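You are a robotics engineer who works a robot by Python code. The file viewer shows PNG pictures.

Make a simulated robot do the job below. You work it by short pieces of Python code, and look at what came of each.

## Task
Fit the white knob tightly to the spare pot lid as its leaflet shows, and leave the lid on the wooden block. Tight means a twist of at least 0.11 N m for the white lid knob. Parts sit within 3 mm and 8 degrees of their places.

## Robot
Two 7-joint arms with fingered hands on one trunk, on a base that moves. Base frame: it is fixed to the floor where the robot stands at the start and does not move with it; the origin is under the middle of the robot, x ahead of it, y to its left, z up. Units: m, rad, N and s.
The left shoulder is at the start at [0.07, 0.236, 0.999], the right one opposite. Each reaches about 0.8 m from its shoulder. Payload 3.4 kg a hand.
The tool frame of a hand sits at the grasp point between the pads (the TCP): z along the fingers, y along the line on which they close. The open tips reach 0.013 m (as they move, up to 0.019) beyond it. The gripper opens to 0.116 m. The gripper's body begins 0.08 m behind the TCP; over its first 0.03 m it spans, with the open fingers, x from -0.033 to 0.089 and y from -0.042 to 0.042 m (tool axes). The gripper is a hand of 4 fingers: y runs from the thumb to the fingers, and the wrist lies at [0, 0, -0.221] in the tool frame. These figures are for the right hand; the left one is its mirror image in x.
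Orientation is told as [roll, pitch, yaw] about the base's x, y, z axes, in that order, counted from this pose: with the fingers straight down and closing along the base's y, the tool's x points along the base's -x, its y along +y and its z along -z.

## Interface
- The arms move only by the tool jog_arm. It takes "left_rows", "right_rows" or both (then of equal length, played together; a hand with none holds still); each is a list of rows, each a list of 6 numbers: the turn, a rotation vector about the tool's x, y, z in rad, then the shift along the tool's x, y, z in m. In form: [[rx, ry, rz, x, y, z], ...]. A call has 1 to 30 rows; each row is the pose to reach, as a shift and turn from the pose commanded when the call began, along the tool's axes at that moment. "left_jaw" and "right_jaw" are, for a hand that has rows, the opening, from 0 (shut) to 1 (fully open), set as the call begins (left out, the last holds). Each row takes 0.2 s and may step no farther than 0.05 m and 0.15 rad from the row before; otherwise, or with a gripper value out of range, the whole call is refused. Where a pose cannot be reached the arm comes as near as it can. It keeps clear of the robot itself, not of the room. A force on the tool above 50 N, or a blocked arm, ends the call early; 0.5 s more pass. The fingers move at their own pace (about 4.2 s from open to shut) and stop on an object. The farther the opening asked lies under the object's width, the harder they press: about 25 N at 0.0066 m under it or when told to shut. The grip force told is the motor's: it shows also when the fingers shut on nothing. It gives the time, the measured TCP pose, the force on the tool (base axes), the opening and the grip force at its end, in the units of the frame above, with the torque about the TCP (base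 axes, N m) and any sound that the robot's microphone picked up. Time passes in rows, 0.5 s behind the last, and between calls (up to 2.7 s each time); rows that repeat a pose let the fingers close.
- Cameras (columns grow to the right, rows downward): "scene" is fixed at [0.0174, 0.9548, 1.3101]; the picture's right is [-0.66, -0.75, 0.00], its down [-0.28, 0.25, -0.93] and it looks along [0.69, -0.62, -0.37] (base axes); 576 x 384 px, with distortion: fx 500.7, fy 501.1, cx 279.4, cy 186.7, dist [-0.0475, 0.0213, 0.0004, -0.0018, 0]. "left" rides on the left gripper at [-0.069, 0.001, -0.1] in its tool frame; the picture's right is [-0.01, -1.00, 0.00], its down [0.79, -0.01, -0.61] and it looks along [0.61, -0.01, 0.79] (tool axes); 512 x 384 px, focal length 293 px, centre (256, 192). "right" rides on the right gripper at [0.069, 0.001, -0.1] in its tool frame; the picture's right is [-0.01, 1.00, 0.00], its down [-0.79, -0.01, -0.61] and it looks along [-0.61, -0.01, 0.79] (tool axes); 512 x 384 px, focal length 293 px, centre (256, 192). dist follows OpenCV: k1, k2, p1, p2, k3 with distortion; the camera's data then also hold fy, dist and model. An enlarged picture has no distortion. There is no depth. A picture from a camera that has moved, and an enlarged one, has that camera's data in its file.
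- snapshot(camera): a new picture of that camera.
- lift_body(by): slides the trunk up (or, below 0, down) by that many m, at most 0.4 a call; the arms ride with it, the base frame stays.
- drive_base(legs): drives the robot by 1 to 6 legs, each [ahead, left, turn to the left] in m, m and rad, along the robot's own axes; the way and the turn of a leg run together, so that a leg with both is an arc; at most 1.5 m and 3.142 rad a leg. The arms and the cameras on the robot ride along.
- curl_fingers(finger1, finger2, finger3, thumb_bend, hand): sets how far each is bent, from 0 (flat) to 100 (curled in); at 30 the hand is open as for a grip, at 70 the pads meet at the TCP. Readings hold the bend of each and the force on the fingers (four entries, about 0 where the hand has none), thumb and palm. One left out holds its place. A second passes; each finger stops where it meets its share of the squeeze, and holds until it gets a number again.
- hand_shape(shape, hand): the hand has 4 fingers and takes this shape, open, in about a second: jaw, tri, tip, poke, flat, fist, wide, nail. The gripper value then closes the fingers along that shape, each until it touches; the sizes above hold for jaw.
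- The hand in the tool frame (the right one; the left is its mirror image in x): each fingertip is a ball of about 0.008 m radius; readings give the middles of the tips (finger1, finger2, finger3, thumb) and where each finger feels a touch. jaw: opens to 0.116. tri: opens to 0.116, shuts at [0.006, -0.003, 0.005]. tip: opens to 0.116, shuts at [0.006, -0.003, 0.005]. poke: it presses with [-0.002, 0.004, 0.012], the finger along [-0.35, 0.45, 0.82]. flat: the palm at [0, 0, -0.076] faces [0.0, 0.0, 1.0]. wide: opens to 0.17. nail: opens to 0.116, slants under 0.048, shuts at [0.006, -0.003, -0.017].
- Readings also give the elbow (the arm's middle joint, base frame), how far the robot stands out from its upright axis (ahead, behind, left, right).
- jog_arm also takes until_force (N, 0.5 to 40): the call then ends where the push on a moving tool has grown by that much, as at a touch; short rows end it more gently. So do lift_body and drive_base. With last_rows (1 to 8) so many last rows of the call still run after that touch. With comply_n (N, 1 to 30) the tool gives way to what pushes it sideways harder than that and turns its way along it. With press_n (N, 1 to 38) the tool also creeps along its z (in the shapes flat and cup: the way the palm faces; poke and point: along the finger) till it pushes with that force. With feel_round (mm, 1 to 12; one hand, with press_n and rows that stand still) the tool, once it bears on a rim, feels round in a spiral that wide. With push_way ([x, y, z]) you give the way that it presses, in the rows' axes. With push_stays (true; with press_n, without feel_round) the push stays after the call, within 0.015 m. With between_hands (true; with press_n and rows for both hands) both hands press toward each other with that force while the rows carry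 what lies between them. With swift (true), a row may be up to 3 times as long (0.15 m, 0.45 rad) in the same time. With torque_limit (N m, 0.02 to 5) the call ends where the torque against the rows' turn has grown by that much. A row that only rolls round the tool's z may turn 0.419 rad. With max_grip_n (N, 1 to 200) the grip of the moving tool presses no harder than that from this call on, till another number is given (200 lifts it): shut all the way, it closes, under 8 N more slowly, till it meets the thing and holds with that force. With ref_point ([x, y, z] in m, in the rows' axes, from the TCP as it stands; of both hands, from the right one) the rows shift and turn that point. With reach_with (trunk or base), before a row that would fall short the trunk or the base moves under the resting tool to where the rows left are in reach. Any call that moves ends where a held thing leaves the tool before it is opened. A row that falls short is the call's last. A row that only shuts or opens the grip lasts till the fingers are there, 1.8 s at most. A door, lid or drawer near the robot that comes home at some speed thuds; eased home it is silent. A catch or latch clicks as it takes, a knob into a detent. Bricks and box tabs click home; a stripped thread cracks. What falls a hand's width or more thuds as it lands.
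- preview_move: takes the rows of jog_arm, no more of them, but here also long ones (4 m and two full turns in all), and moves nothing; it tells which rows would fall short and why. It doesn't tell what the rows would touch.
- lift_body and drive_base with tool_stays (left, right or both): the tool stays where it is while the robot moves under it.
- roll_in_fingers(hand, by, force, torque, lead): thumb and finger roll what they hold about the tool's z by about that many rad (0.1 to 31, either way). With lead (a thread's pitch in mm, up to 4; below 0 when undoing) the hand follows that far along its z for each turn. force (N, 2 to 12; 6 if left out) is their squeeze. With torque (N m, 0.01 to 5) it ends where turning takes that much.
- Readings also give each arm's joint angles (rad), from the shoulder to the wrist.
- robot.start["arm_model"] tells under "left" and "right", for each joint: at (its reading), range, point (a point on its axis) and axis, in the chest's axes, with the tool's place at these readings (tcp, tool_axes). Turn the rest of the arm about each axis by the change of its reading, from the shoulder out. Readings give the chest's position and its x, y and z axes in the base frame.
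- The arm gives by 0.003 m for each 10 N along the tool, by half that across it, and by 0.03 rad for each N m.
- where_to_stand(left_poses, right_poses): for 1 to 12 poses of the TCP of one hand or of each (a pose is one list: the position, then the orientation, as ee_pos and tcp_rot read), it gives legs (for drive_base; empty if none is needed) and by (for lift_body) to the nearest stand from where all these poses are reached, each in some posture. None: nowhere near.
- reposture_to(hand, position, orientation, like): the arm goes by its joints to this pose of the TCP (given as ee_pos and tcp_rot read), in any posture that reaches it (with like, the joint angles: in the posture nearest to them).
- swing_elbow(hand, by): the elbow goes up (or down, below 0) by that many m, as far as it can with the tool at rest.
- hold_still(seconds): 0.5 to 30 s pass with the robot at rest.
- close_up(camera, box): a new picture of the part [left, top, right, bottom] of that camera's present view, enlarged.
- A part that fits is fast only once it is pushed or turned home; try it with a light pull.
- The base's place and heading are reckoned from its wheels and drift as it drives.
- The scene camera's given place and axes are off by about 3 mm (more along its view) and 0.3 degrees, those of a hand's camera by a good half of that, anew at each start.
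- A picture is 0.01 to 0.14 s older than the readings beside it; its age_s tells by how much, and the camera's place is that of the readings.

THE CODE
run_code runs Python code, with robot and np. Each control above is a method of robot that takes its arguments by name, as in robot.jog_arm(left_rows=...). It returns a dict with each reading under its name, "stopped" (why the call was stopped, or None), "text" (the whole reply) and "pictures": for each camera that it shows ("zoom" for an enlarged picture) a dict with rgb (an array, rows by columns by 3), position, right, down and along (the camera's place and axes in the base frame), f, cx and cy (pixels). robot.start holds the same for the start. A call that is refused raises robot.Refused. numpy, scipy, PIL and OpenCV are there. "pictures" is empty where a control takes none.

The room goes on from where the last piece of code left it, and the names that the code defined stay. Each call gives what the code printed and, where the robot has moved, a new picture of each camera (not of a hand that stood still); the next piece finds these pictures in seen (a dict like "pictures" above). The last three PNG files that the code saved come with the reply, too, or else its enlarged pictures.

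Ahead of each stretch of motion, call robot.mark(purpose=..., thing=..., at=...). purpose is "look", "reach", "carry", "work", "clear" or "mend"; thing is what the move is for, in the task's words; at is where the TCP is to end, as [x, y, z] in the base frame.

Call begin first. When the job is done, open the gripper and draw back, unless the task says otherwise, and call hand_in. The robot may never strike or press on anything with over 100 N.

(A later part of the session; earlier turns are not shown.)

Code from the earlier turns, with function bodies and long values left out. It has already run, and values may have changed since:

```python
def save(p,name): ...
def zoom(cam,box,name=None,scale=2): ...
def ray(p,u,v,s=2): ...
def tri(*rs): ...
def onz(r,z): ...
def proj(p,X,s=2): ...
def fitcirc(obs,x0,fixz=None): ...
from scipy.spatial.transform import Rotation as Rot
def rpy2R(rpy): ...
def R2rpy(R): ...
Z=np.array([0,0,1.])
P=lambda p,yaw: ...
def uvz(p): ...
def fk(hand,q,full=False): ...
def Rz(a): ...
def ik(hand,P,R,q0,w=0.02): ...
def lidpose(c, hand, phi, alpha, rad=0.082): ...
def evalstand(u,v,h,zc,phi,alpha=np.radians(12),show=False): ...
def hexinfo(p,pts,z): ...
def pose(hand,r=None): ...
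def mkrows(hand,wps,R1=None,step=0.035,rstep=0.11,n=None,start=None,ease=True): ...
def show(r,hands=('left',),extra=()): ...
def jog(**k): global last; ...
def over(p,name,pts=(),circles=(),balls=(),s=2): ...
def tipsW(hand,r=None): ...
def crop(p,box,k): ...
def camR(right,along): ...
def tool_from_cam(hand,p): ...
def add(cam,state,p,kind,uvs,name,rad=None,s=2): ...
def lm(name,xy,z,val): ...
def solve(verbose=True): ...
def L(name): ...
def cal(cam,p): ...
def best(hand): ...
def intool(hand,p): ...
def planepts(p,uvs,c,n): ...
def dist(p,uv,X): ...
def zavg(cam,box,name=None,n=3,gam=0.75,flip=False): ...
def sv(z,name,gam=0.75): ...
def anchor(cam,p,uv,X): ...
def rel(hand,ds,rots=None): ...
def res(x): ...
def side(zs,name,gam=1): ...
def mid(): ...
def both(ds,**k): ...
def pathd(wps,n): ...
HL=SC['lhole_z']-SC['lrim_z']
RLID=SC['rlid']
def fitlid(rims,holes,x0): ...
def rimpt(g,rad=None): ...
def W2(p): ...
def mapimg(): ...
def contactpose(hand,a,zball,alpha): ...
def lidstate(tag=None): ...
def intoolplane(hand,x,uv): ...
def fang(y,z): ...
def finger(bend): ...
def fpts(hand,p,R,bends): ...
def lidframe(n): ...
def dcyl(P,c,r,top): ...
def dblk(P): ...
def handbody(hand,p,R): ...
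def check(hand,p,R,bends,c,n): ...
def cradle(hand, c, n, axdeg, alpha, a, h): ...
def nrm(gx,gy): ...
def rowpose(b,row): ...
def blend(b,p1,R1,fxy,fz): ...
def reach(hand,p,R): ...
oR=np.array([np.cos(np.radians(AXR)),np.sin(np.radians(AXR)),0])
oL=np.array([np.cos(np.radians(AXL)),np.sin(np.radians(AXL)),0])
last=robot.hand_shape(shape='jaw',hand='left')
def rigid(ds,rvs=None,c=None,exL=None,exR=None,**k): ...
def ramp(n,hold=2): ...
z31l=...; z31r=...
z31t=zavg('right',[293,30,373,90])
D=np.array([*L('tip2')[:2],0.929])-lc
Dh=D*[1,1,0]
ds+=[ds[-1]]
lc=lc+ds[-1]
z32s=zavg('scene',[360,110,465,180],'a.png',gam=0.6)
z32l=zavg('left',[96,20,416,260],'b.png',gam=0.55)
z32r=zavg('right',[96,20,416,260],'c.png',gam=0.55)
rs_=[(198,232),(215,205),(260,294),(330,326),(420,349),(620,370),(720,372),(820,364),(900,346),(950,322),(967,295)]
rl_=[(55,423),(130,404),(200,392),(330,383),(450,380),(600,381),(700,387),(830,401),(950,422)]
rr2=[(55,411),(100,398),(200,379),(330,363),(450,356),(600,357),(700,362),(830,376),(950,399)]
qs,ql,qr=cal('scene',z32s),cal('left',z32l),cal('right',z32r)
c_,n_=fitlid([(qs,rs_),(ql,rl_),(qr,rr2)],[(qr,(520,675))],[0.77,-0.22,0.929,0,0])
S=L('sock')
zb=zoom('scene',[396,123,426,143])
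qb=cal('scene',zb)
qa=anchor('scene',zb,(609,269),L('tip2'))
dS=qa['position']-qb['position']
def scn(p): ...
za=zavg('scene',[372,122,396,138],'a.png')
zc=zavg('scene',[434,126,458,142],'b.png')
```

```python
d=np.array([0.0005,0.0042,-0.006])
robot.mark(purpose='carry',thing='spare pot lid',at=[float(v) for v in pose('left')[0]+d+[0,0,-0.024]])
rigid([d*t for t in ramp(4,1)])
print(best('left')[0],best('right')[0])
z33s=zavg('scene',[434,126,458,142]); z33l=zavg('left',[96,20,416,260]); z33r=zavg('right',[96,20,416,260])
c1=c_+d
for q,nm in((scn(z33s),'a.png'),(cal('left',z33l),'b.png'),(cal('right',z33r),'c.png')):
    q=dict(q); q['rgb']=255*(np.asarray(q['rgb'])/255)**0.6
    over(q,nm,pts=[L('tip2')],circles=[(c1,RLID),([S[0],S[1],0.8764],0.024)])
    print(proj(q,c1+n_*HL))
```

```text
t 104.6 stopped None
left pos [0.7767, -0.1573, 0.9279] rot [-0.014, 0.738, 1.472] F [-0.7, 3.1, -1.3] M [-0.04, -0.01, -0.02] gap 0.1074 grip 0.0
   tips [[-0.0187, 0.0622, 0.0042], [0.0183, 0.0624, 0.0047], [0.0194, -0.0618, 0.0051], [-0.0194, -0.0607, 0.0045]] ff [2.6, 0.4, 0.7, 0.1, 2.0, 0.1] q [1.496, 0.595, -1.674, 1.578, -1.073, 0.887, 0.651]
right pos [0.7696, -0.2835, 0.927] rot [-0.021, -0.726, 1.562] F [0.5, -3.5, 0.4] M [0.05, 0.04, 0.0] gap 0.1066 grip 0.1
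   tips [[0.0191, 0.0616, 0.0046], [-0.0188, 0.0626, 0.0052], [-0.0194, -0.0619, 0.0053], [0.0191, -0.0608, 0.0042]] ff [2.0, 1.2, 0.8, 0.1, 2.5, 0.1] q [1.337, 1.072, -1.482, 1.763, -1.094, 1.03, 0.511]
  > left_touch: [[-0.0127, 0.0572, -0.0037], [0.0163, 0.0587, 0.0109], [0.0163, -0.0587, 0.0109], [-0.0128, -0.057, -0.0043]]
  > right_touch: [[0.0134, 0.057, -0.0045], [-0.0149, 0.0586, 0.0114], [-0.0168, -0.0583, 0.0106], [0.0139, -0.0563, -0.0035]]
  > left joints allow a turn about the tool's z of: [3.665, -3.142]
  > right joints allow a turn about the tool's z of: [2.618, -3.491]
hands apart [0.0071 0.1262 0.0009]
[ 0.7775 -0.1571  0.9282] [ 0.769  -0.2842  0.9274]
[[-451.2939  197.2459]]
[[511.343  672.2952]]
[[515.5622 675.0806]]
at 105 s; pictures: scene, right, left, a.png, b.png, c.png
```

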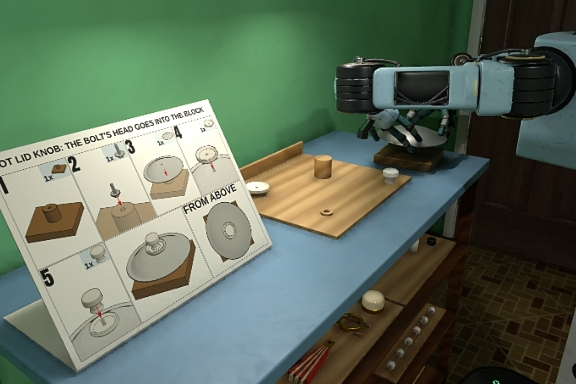

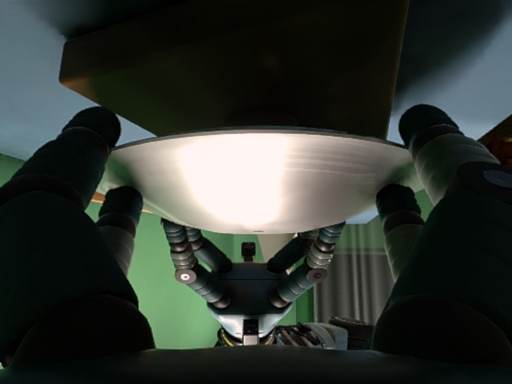

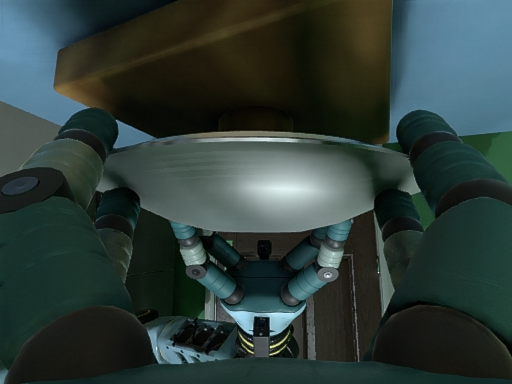

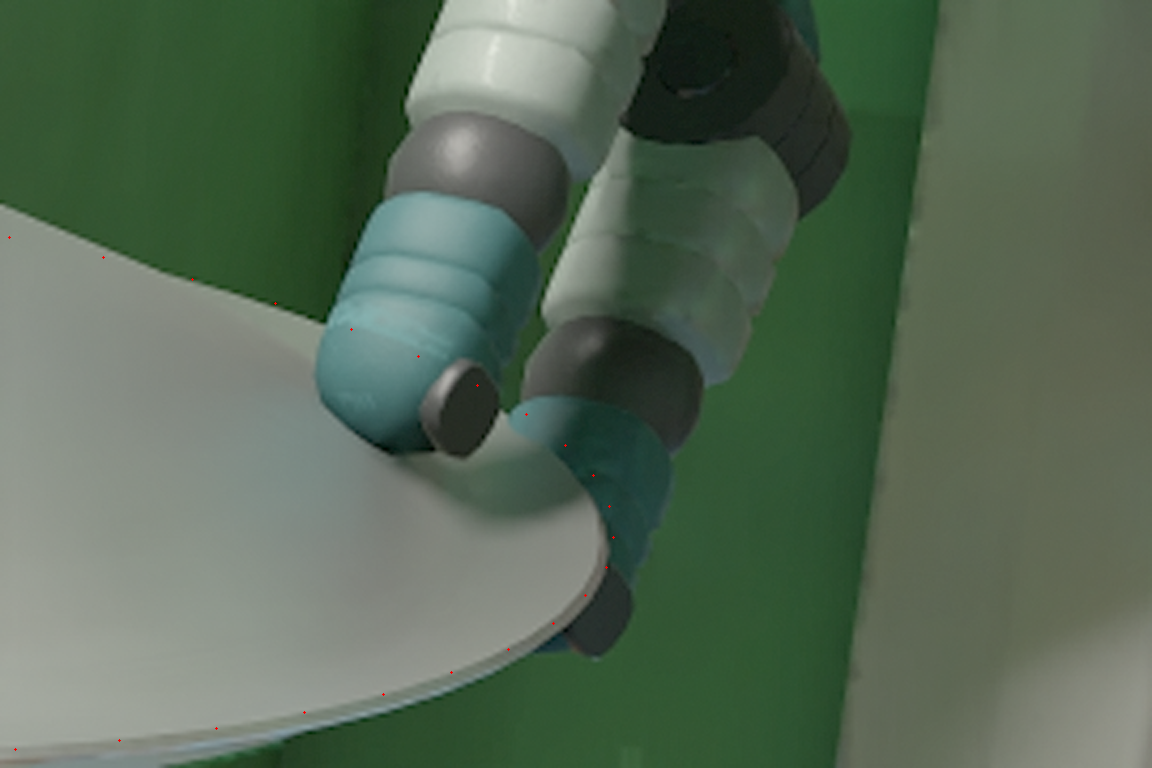

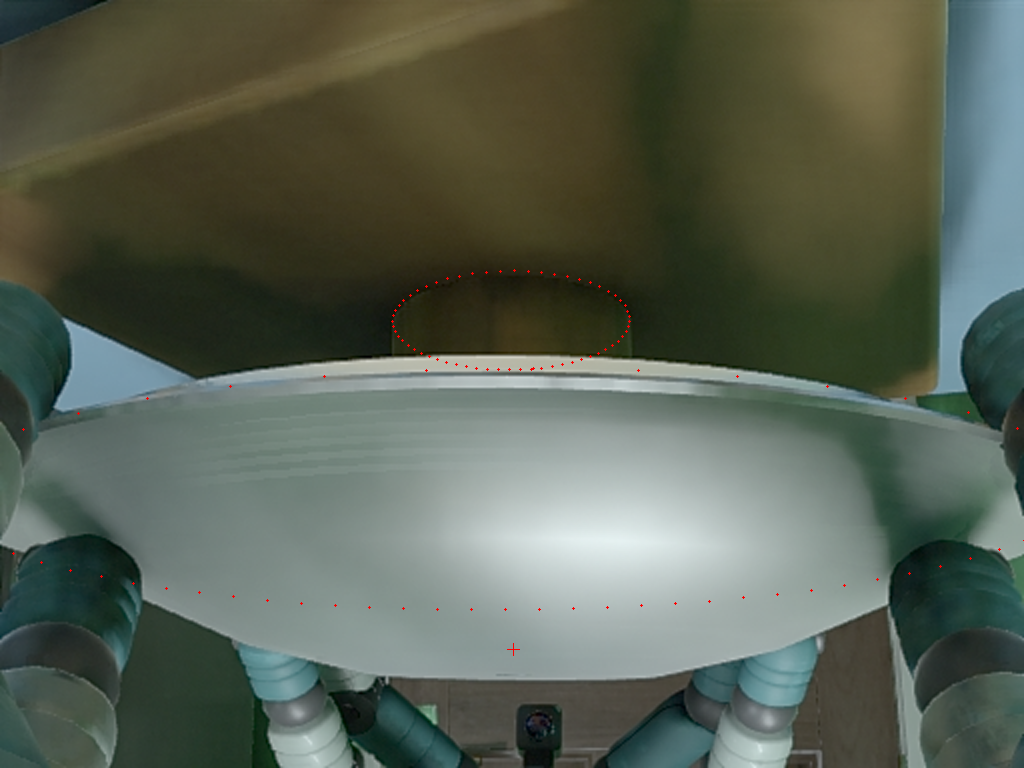

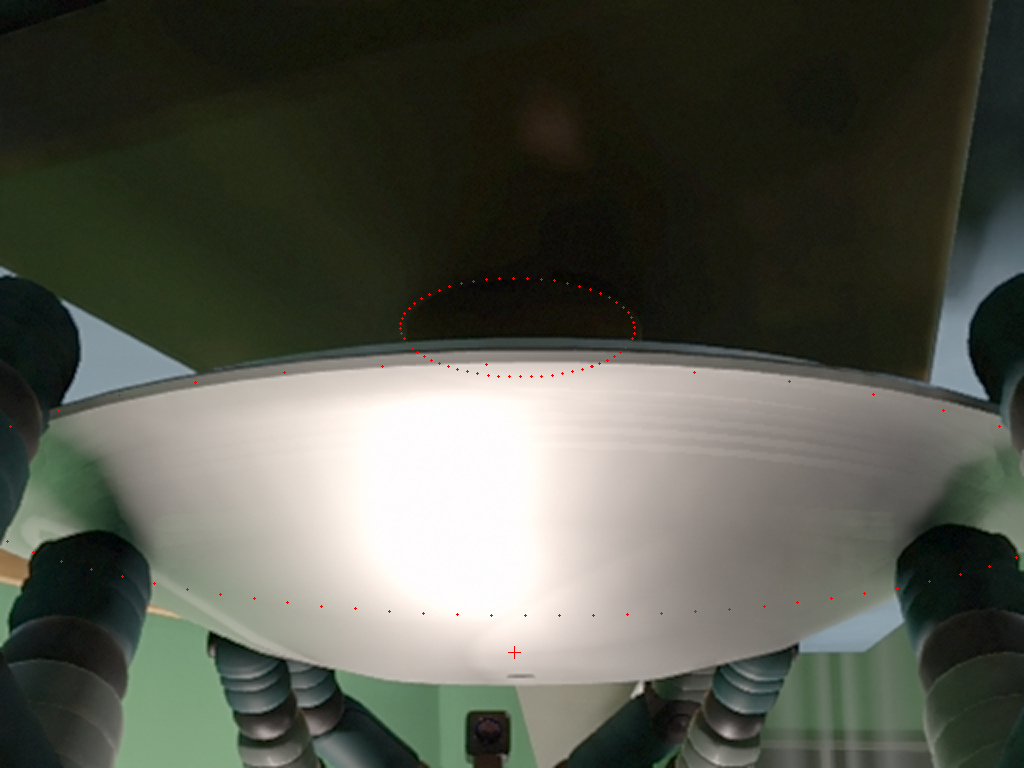

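```python
ds=[np.array([0.0007*min(1,(i+1)/2),0,-0.0015*(i+1)]) for i in range(7)]
r=rigid(ds,until_force=2.0)
print(r['text'][:300])
z34l=zavg('left',[96,20,416,260],'b.png'); z34r=zavg('right',[96,20,416,260],'c.png'); z34s=zavg('scene',[360,110,465,180],'a.png')
```

```text
t 106.7 stopped None
left pos [0.7766, -0.1564, 0.9174] rot [-0.014, 0.738, 1.475] F [1.7, 3.2, -0.6] M [-0.09, -0.01, 0.03] gap 0.1065 grip 0.1
   tips [[-0.0195, 0.0597, 0.0041], [0.0183, 0.0624, 0.0047], [0.0194, -0.0618, 0.0051], [-0.0188, -0.0616, 0.0045]] ff [1.9, 0.4, 1.4, 0.1, 2.6, 0.0] q [1.475, 0.593, -1.679, 1.571, -1.08, 0.871, 0.639]
right pos [0.7718, -0.2849, 0.9169] rot [-0.021, -0.724, 1.567] F [0.5, -3.6, -0.5] M [0.0, 0.04, 0.01] gap 0.1069 grip 0.2
   tips [[0.0191, 0.0616, 0.0046], [-0.0188, 0.0626, 0.0052], [-0.0184, -0.0608, 0.0045], [0.0191, -0.0608, 0.0042]] ff [2.7, 1.5, 0.8, 0.1, 2.1, 0.1] q [1.318, 1.058, -1.487, 1.742, -1.098, 1.019, 0.49]
  > left_touch: [[-0.0132, 0.0564, -0.0038], [0.0167, 0.0579, 0.0114], [0.016, -0.059, 0.0097], [-0.0134, -0.0564, -0.0044]]
  > right_touch: [[0.0124, 0.0566, -0.0048], [-0.0157, 0.0585, 0.0093], [-0.0155, -0.0576, 0.0115], [0.0123, -0.0577, -0.0049]]
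  > left joints allow a turn about the tool's z of: [3.665, -3.142]
  > right joints allow a turn about the tool's z of: [2.618, -3.491]
hands apart [0.0048 0.1285 0.0005]
time: 106.7
left_ee_pos: [0.7766, -0.1564, 0.9174]
left_tcp_rot: [-0.014, 0.738, 1.475]
left_wrist_force: [1.7, 3.2, -0.6]
left_moment: [-0.09, -0.01, 0.03]
left_finger_gap: 0.1065
left_grasp_force: 0.1
left_shape: jaw
left_bend: [34.0, 33.0, 33.0, 34.0]
left_finger forces: [1.9, 0.4, 1.4, 0.1, 2.6,
at 107 s; pictures: scene, right, left, b.png, c.png, a.png
```

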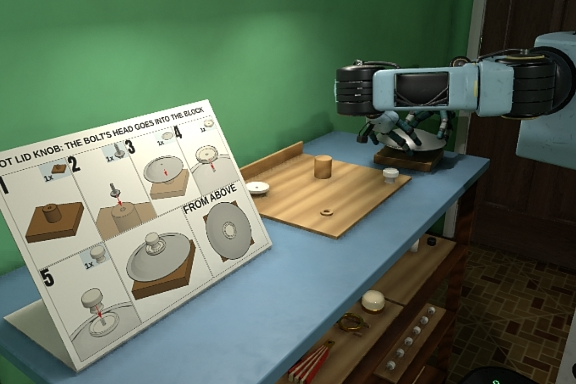

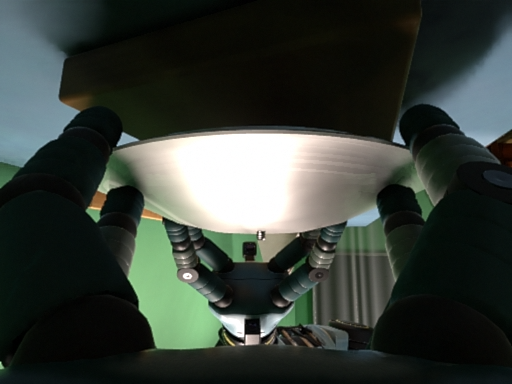

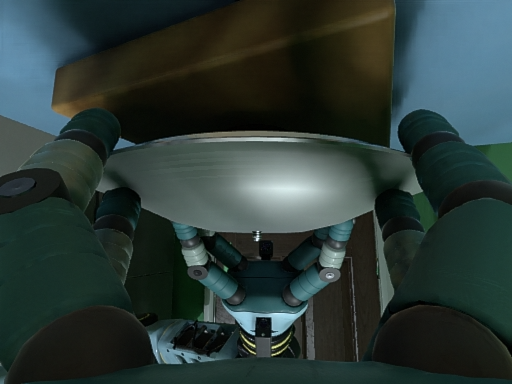

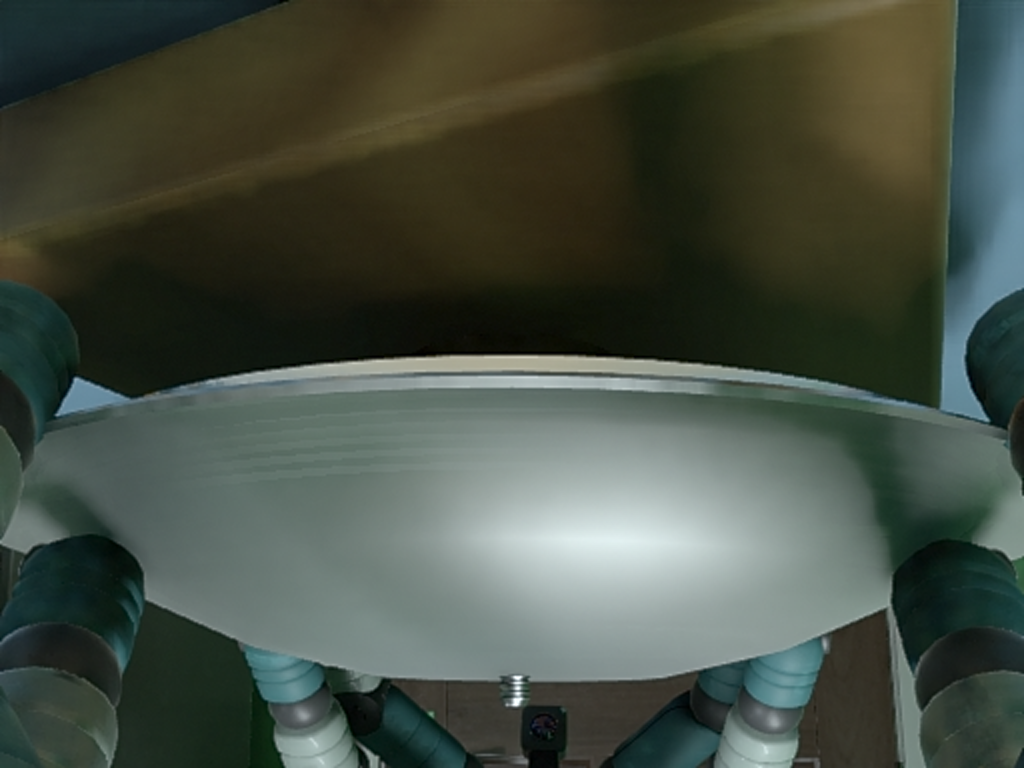

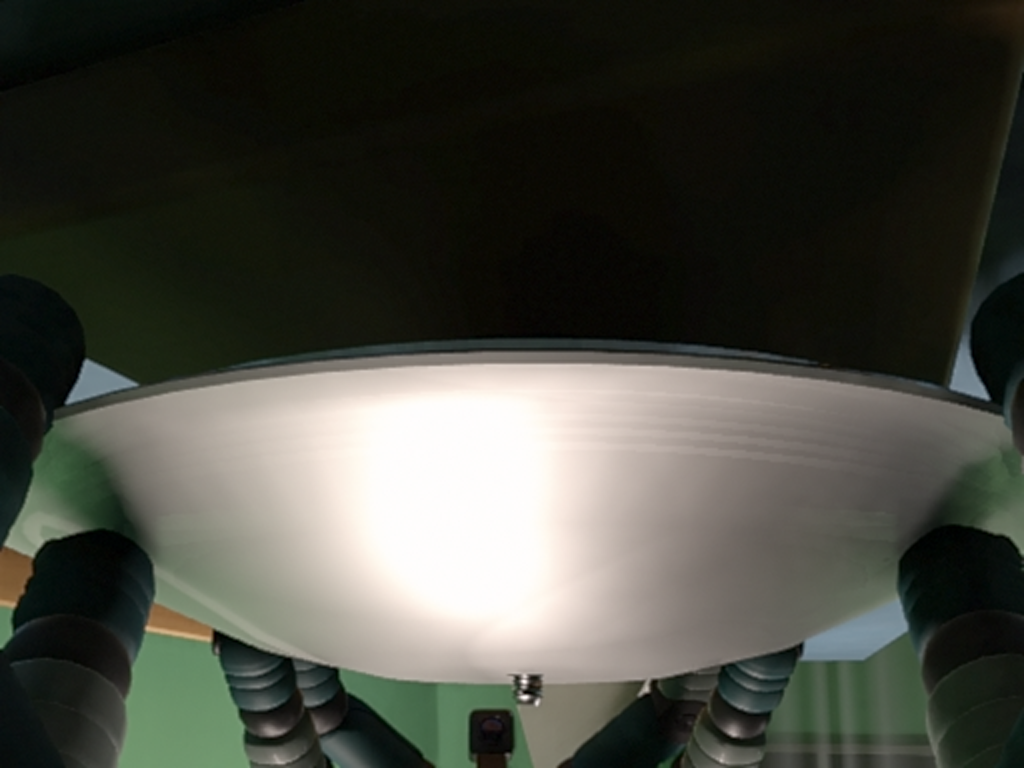

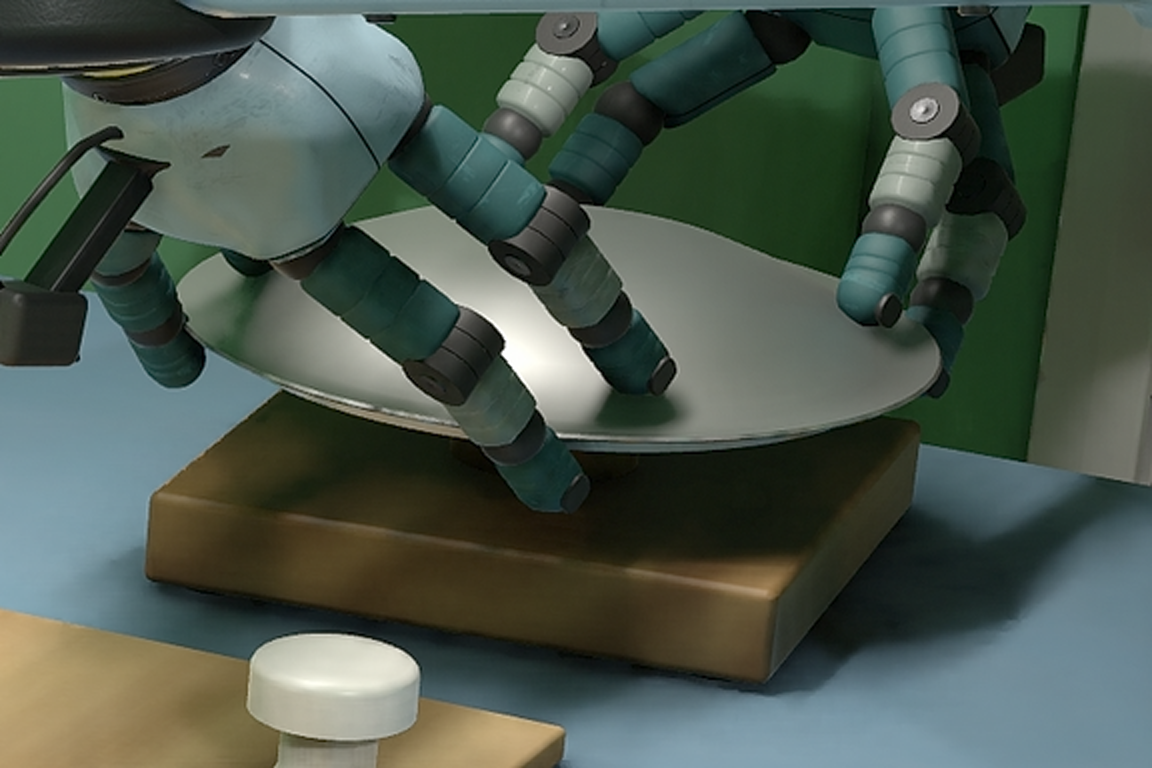

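```python
ds=[np.array([0.0008*min(1,(i+1)/2),0,-0.0016*(i+1)]) for i in range(8)]
r=rigid(ds,until_force=2.5)
z35l=zavg('left',[96,20,416,260],'b.png'); z35r=zavg('right',[96,40,416,280],'c.png'); z35s=zavg('scene',[360,110,465,180],'a.png')
```

```text
t 108.9 stopped None
left pos [0.7777, -0.1565, 0.9052] rot [-0.014, 0.74, 1.474] F [-0.1, 2.9, -0.7] M [0.0, -0.06, 0.03] gap 0.1067 grip 0.1
   tips [[-0.0187, 0.0623, 0.0039], [0.0183, 0.0624, 0.0047], [0.0195, -0.0609, 0.0046], [-0.0179, -0.0603, 0.0038]] ff [2.0, 0.7, 1.5, 0.0, 2.4, 0.0] q [1.45, 0.583, -1.684, 1.548, -1.084, 0.86, 0.614]
right pos [0.7717, -0.2838, 0.9034] rot [-0.019, -0.726, 1.567] F [-0.9, -3.9, 0.0] M [0.08, 0.03, 0.03] gap 0.1074 grip 0.1
   tips [[0.0191, 0.0616, 0.0046], [-0.0191, 0.061, 0.004], [-0.0191, -0.0619, 0.0047], [0.0182, -0.062, 0.0054]] ff [2.3, 1.6, 0.8, 0.0, 2.2, 0.0] q [1.293, 1.051, -1.494, 1.731, -1.105, 0.997, 0.473]
  > left_touch: [[-0.0135, 0.0565, -0.0054], [0.016, 0.0593, 0.0108], [0.0168, -0.0583, 0.0105], [-0.0129, -0.0565, -0.0048]]
  > right_touch: [[0.013, 0.0572, -0.004], [-0.0161, 0.0578, 0.0097], [-0.0164, -0.059, 0.0105], [0.0129, -0.058, -0.0039]]
  > left joints allow a turn about the tool's z of: [3.665, -3.142]
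  > right joints allow a turn about the tool's z of: [2.618, -3.491]
hands apart [0.006  0.1273 0.0018]
at 109 s; pictures: scene, right, left, b.png, c.png, a.png
```

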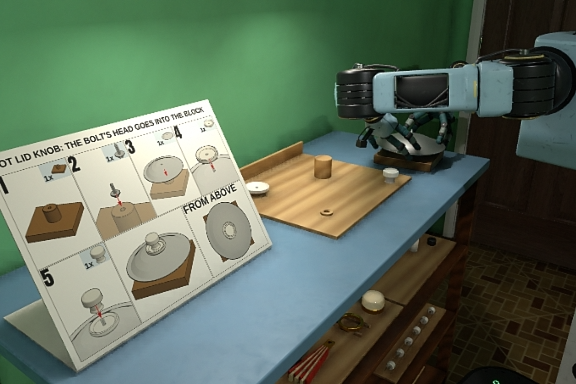

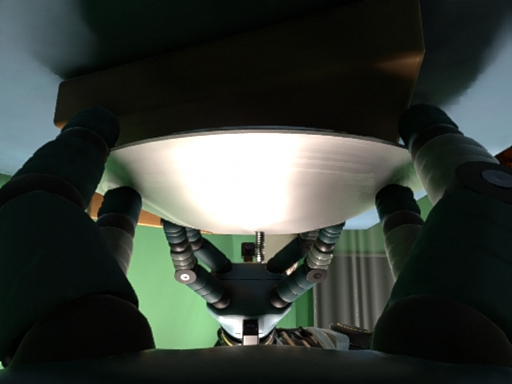

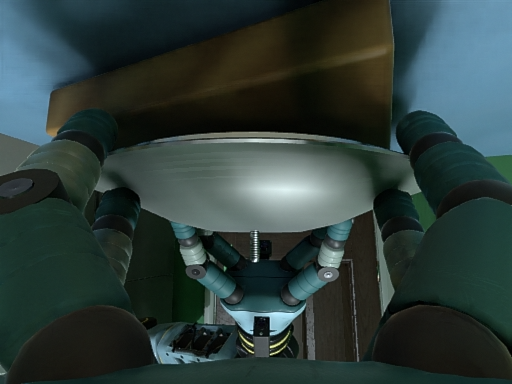

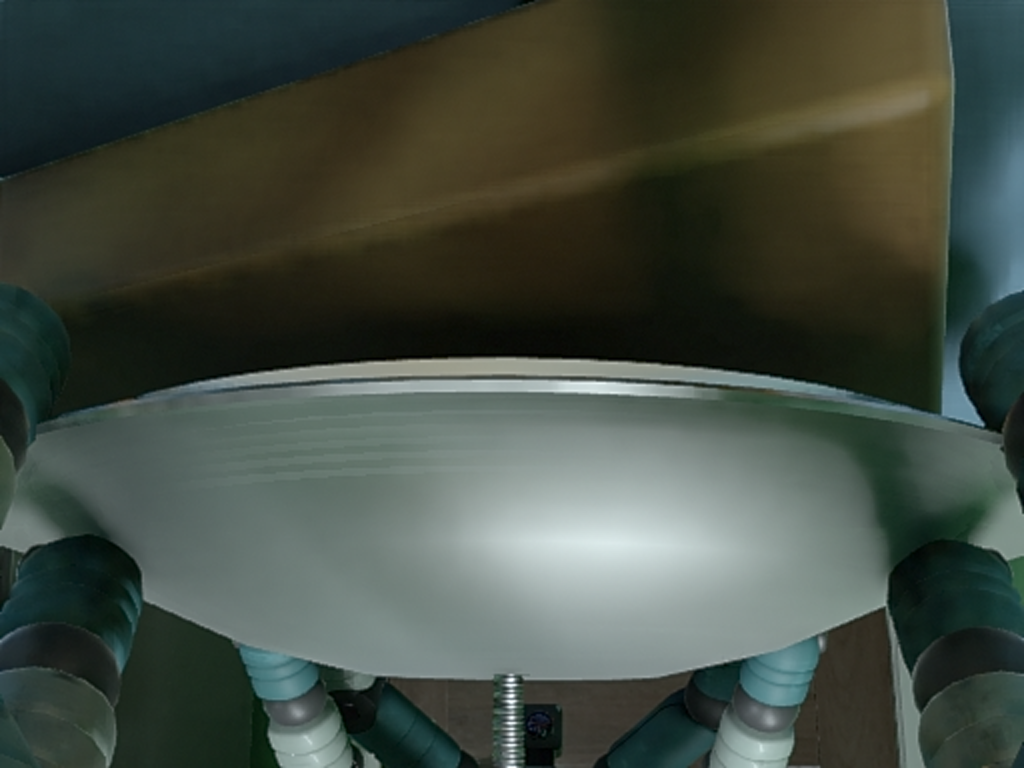

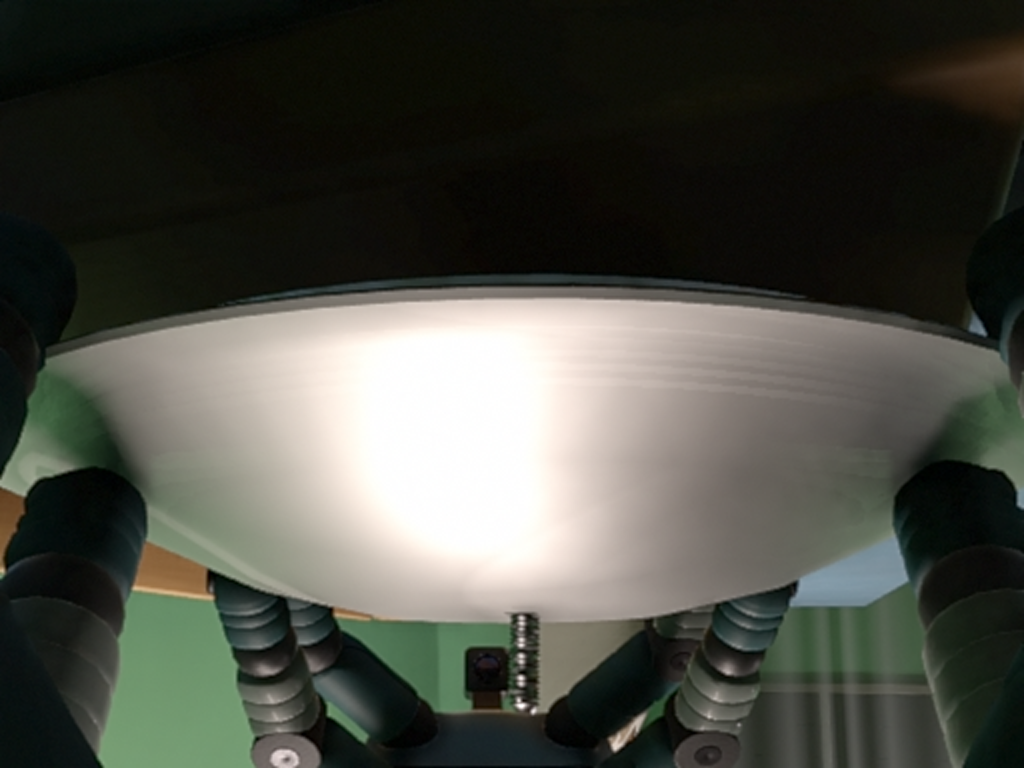

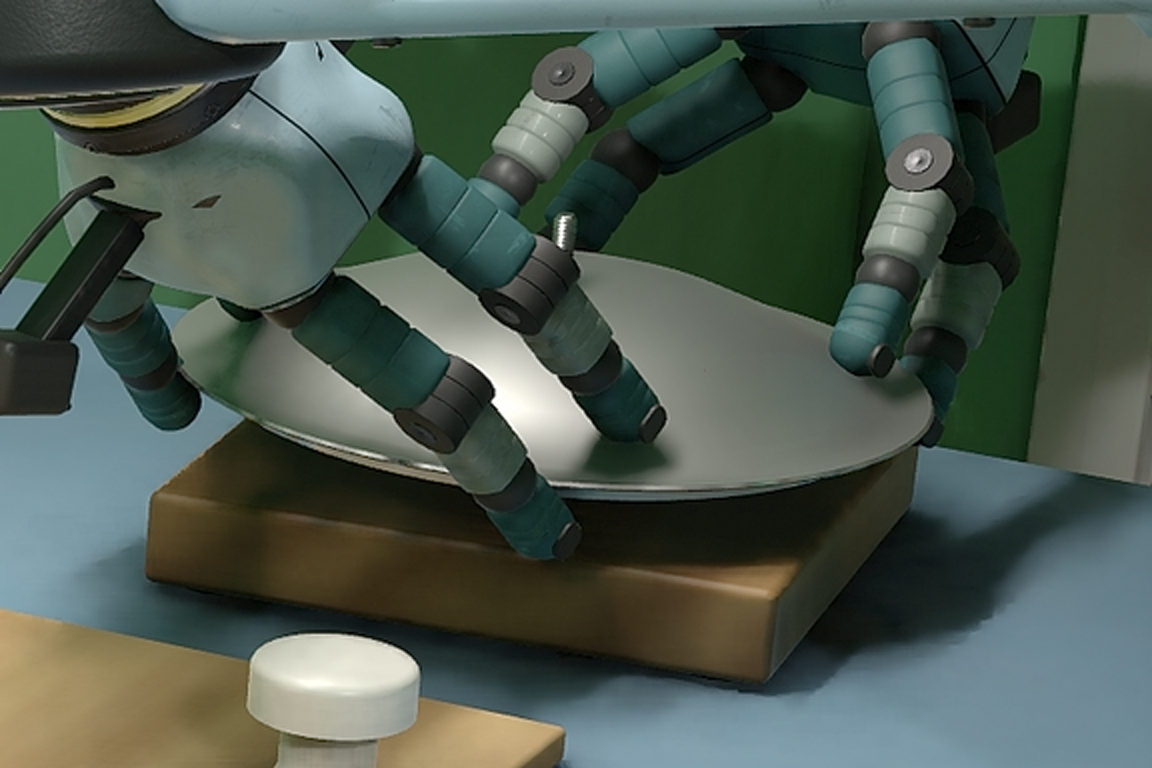

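```python
pl,Rl=pose('left'); pr,Rr=pose('right')
robot.mark(purpose='clear',thing='spare pot lid',at=[float(v) for v in pl+oL*0.06+Z*0.05])
so=[0.001,0.003,0.007,0.014,0.023,0.033,0.043,0.052,0.060]
zl=[0,0,0,0,0.002,0.010,0.023,0.037,0.050]
sr=[0.001,0.003,0.007,0.014,0.023,0.036,0.052,0.067,0.075]
zr=[0,0,0,0,0.002,0.008,0.016,0.022,0.025]
r=jog(left_rows=rel('left',[oL*a+Z*b for a,b in zip(so,zl)]),right_rows=rel('right',[oR*a+Z*b for a,b in zip(sr,zr)]))
z36s=zavg('scene',[360,110,465,180],'a.png'); z36r=zavg('right',[136,100,376,280],'c.png')
print([k for k in last if k not in('text','pictures')])
```

```text
t 112.1 stopped None
left pos [0.7844, -0.0956, 0.9555] rot [-0.009, 0.738, 1.475] F [-0.2, 0.1, -0.1] M [-0.01, 0.0, 0.03] gap 0.1082 grip 0.1
   tips [[-0.0182, 0.062, 0.0052], [0.0183, 0.0624, 0.0047], [0.0199, -0.0618, 0.0051], [-0.0179, -0.0621, 0.0047]] ff [0.1, 0.1, 0.0, 0.0, 0.1, 0.1] q [1.513, 0.75, -1.614, 1.606, -1.014, 1.012, 0.559]
right pos [0.7699, -0.3576, 0.9297] rot [-0.021, -0.724, 1.566] F [-0.1, -0.1, 0.0] M [0.05, 0.01, 0.01] gap 0.1063 grip 0.1
   tips [[0.0188, 0.0619, 0.0041], [-0.0184, 0.0624, 0.0038], [-0.0183, -0.0614, 0.0047], [0.019, -0.0608, 0.0042]] ff [0.1, 0.0, 0.0, 0.1, 0.0, 0.0] q [1.299, 1.196, -1.429, 1.684, -1.007, 1.148, 0.321]
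  > left joints allow a turn about the tool's z of: [3.665, -2.967]
  > right joints allow a turn about the tool's z of: [2.793, -3.316]
['stopped', 'time', 'left_ee_pos', 'left_tcp_rot', 'left_wrist_force', 'left_moment', 'left_finger_gap', 'left_grasp_force', 'left_shape', 'left_bend', 'left_finger forces', 'left_fingertips', 'left_joint angles', 'left_elbow', 'right_ee_pos', 'right_tcp_rot', 'right_wrist_force', 'right_moment', 'right_finger_gap', 'right_grasp_force', 'right_shape', 'right_bend', 'right_finger forces', 'right_fingertips', 'right_joint angles', 'right_elbow', "left joints allow a turn about the tool's z of", "right joints allow a turn about the tool's z of", 'trunk travel left (down, up)', 'robot x, y, heading', 'stands out', 'chest position', 'chest axes']
at 112 s; pictures: scene, right, left, a.png, c.png
```

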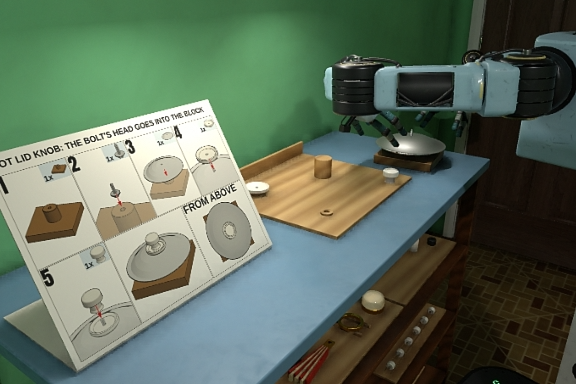

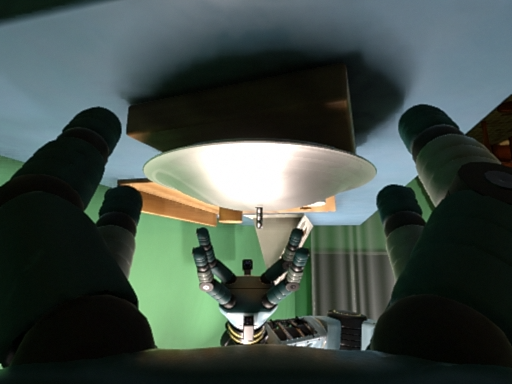

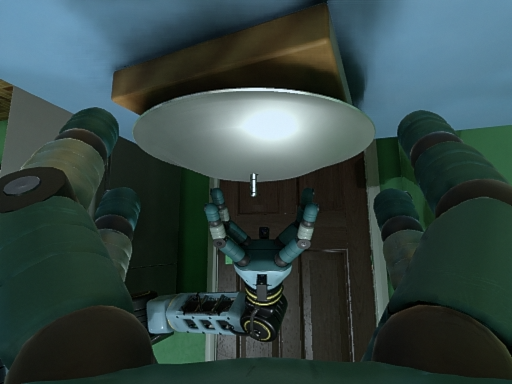

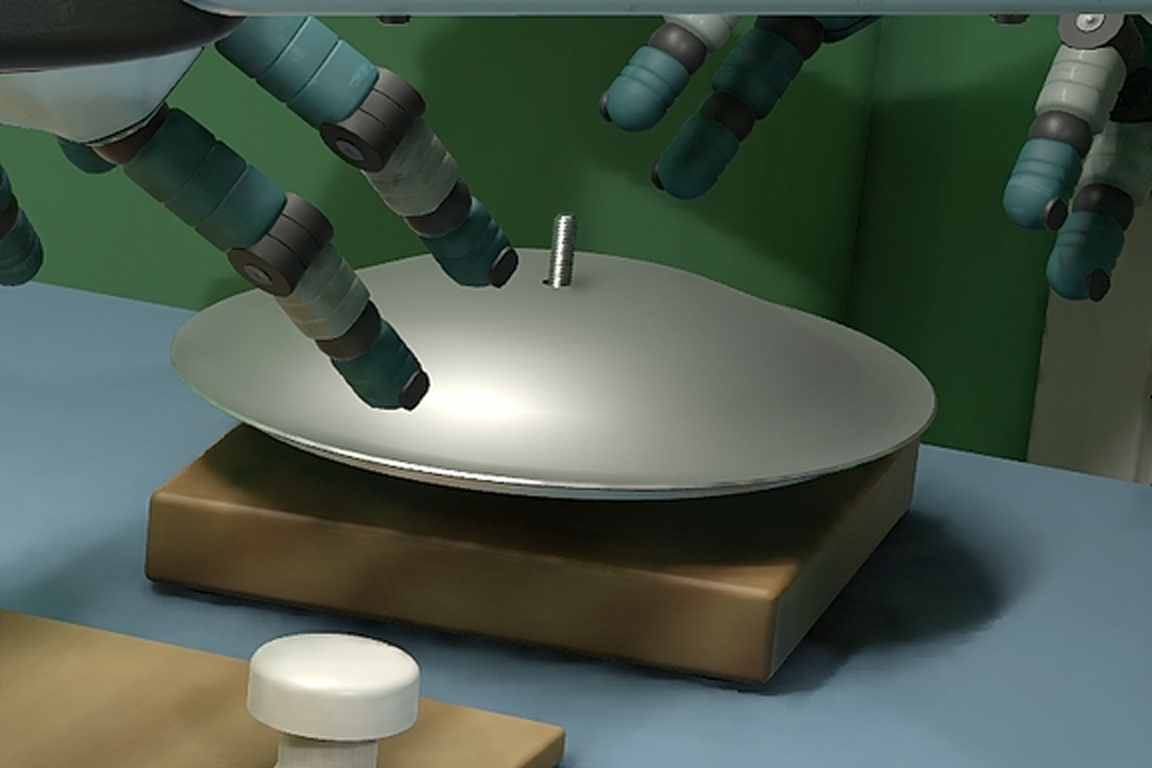

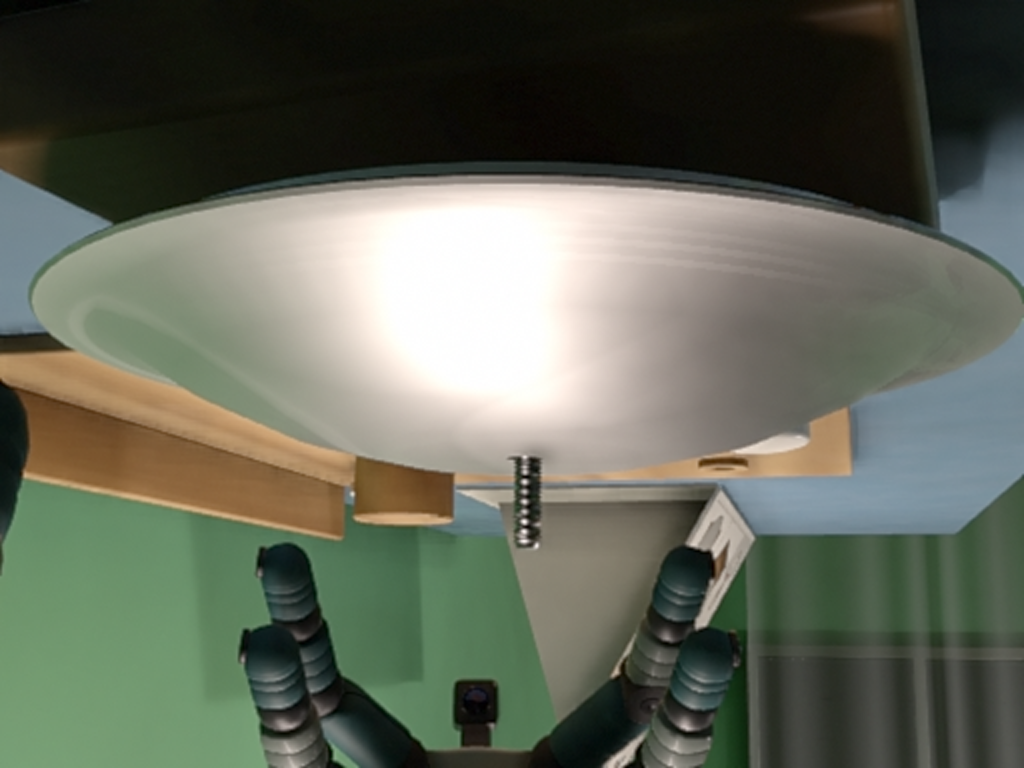

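```python
b1=zavg('scene',[396,123,426,143]); b2=zavg('right',[229,195,289,240]); b3=zavg('left',[224,162,284,207])
side([b1,b2,b3],'a.png',0.8)
zavg('scene',[160,105,280,185],'b.png'); 
d1=zavg('scene',[240,175,276,199]); d2=zavg('scene',[40,235,200,345]); side([d1],'c.png',0.9)
print([np.asarray(b['rgb']).shape for b in(b1,b2,b3)])
print(proj(scn(b1),L('tip2'),1),proj(cal('right',b2),L('tip2'),1)+[576,0],proj(cal('left',b3),L('tip2'),1)+[1088,0])
```

```text
[(384, 576, 3), (384, 512, 3), (384, 512, 3)]
[[304.5 134.5]] [[835.7141 292.295 ]] [[1336.1018  305.1053]]
at 112 s; pictures: a.png, b.png, c.png
```

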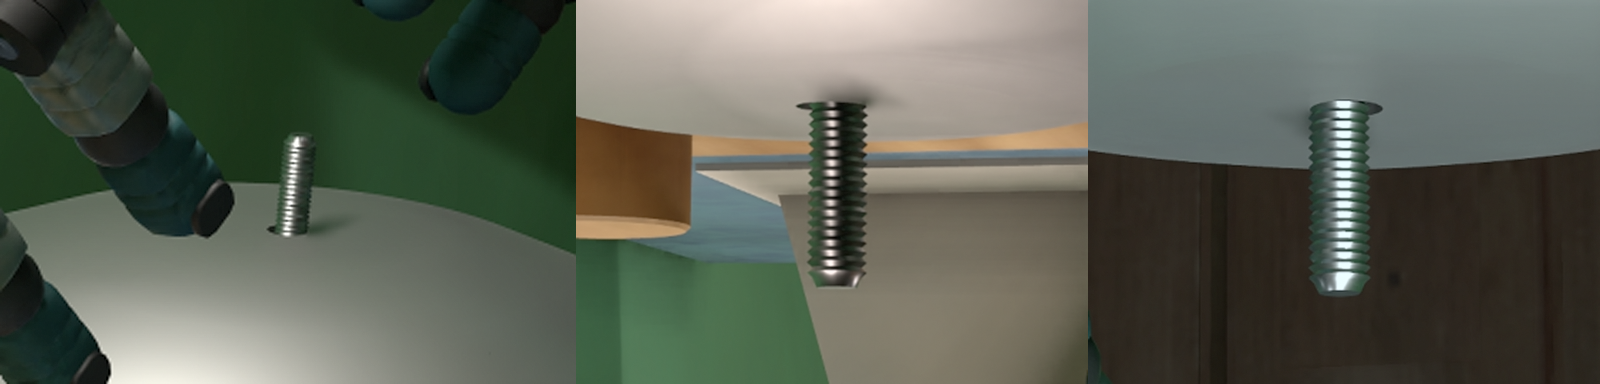

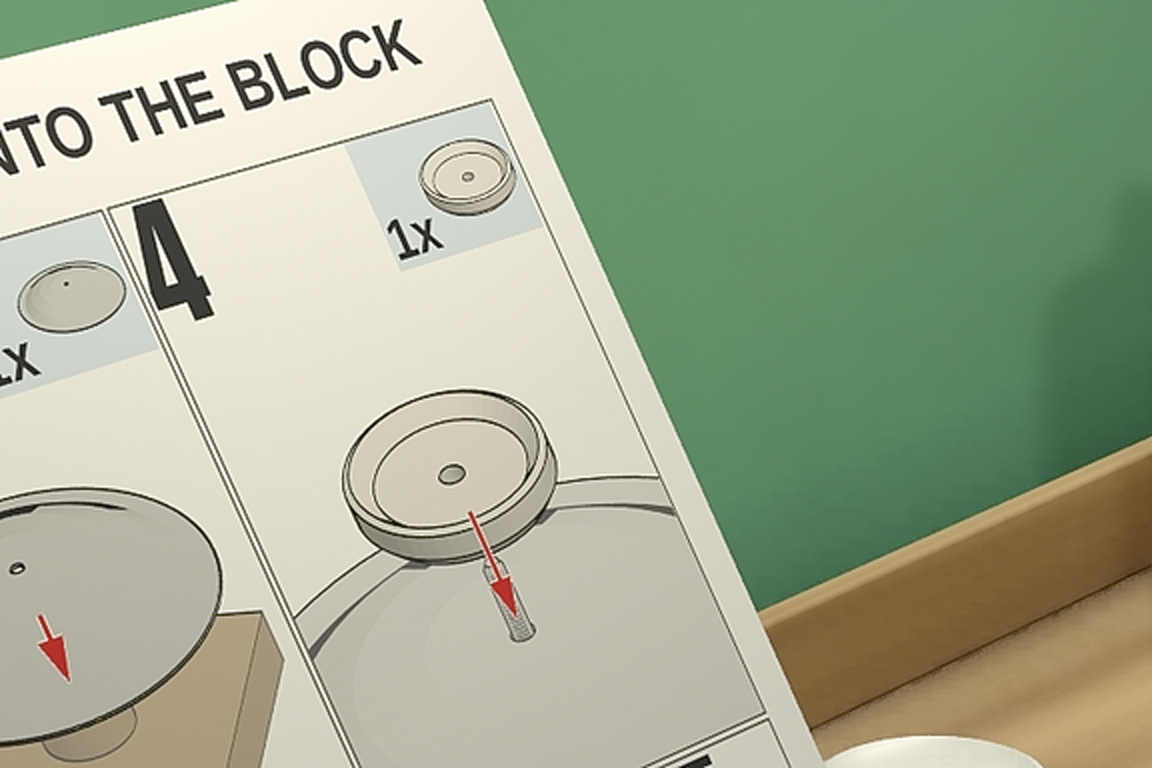

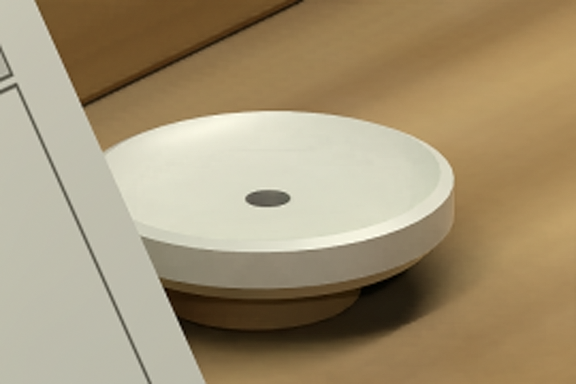

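```python
T3,e=tri(ray(scn(b1),300,135.5,1),ray(cal('right',b2),837.5-576,287,1),ray(cal('left',b3),1340-1088,293,1)); print(T3,e)
H3,e=tri(ray(scn(b1),288,230,1),ray(cal('right',b2),831-576,105.5,1),ray(cal('left',b3),1346-1088,108,1)); print(H3,e)
D0=np.array([0.8580,0.2701,0.8767])
RD=rpy2R([0,0,1.40])
pl,Rl=best('left')
rows=mkrows('left',[[0.81,0.03,0.985],[0.848,0.21,0.965],[D0[0],D0[1],0.915]],RD,start=(pl,Rl),n=14)
print(robot.preview_move(left_rows=rows)['text'])
Rc=np.array(last['chest axes']).T; pc=np.array(last['chest position']); q=np.array(last['left_joint angles'])
for w in rows[::3]+[rows[-1]]:
    P=pl+Rl@np.array(w[3:]); R=Rl@Rot.from_rotvec(w[:3]).as_matrix()
    q,e,m=ik('left',Rc.T@(P-pc),Rc.T@R,q); pts=fk('left',q,True)[2]
    print(np.round(P,3),np.round(q,2),'elbow',np.round(pc+Rc@pts[3],3),'low',round(min(f[:,2].min() for f in fpts('left',P,R,[40]*4))-0.008,3),round(handbody('left',P,R)[:,2].min(),3))
print(last['left_elbow'])
for b in(30,40,45,50,55,60,70): print(b,finger(b))
```

```text
[ 0.772  -0.2192  0.9416] [np.float64(0.0004965724695637574), np.float64(0.00038690112814577246), np.float64(0.0005230345747475227)]
[ 0.7728 -0.2194  0.9231] [np.float64(0.0007102311425146362), np.float64(0.00027523854714771865), np.float64(0.000696644924516348)]
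every row is in reach
left fingertips at the last pose, as now bent (base frame): [[0.8, 0.298, 0.908], [0.794, 0.261, 0.908], [0.916, 0.239, 0.908], [0.922, 0.276, 0.908]]
[ 0.788 -0.08   0.961] [ 1.54  0.76 -1.62  1.58 -1.01  1.06  0.54] elbow [0.571 0.263 1.152] low 0.936 0.978
[ 0.803 -0.005  0.982] [ 1.65  0.84 -1.66  1.52 -1.03  1.26  0.48] elbow [0.558 0.278 1.175] low 0.959 1.017
[0.824 0.095 0.982] [ 1.74  0.88 -1.73  1.36 -1.11  1.43  0.31] elbow [0.549 0.287 1.189] low 0.962 1.039
[0.845 0.194 0.969] [ 1.77  0.87 -1.83  1.16 -1.23  1.51  0.1 ] elbow [0.549 0.286 1.193] low 0.952 1.037
[0.856 0.259 0.928] [ 1.71  0.85 -1.87  1.03 -1.36  1.45 -0.02] elbow [0.554 0.282 1.179] low 0.914 1.003
[0.858 0.27  0.915] [ 1.68  0.85 -1.87  1.   -1.39  1.43 -0.04] elbow [0.556 0.281 1.174] low 0.902 0.991
[0.5723, 0.2613, 1.1445]
30 (array([0.066, 0.005]), array([ 0.0567, -0.0411]), array([ 0.031, -0.078]))
40 (array([0.0514, 0.005 ]), array([ 0.0574, -0.0416]), array([ 0.031, -0.078]))
45 (array([0.0441, 0.005 ]), array([ 0.0559, -0.0405]), array([ 0.031, -0.078]))
50 (array([0.0369, 0.005 ]), array([ 0.0534, -0.039 ]), array([ 0.031, -0.078]))
55 (array([0.0296, 0.005 ]), array([ 0.0502, -0.0373]), array([ 0.031, -0.078]))
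60 (array([0.0224, 0.005 ]), array([ 0.0461, -0.0356]), array([ 0.031, -0.078]))
70 (array([0.0079, 0.005 ]), array([ 0.0353, -0.0332]), array([ 0.031, -0.078]))
at 112 s; pictures: scene
```

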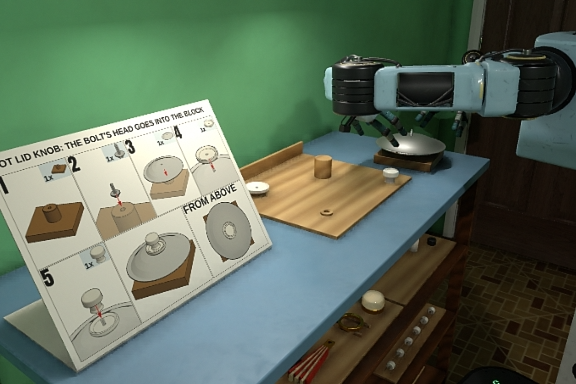

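```python
robot.mark(purpose='reach',thing='white dished disc',at=[0.858,0.2701,0.879])
rows=mkrows('left',[[0.81,0.03,0.98],[0.848,0.21,0.96],[D0[0],D0[1],0.905]],RD,start=(pl,Rl),n=14)
r=jog(left_rows=rows,left_jaw=0.6)
pl,Rl=best('left'); print(pl,R2rpy(Rl))
z37l=zavg('left',[156,90,356,240]); z37s=zavg('scene',[222,150,300,202])
tips=[pl+Rl@np.array(t) for t in last['left_fingertips']]
over(cal('left',z37l),'a.png',pts=[L('dhole')],circles=[(D0,0.0288)],balls=[(t,0.008) for t in tips])
over(cal('scene',z37s),'b.png',pts=[L('dhole')],circles=[(D0,0.0288)],balls=[(t,0.008) for t in tips])
```

```text
t 115.6 stopped None
left pos [0.8564, 0.27, 0.9043] rot [0.0, 0.004, 1.399] F [-0.8, -0.7, 0.7] M [-0.03, 0.0, 0.0] gap 0.0696 grip 0.1
   tips [[-0.0188, 0.0433, 0.0048], [0.0186, 0.0436, 0.0044], [0.0188, -0.0419, 0.0051], [-0.0175, -0.0423, 0.005]] ff [0.1, 0.1, 0.0, 0.0, 0.0, 0.0] q [1.634, 0.867, -1.799, 1.033, -1.44, 1.435, -0.023]
  > left joints allow a turn about the tool's z of: [2.967, -2.967]
[0.8576 0.27   0.9037] [0.0007 0.0033 1.4002]
at 116 s; pictures: scene, left, a.png, b.png
```

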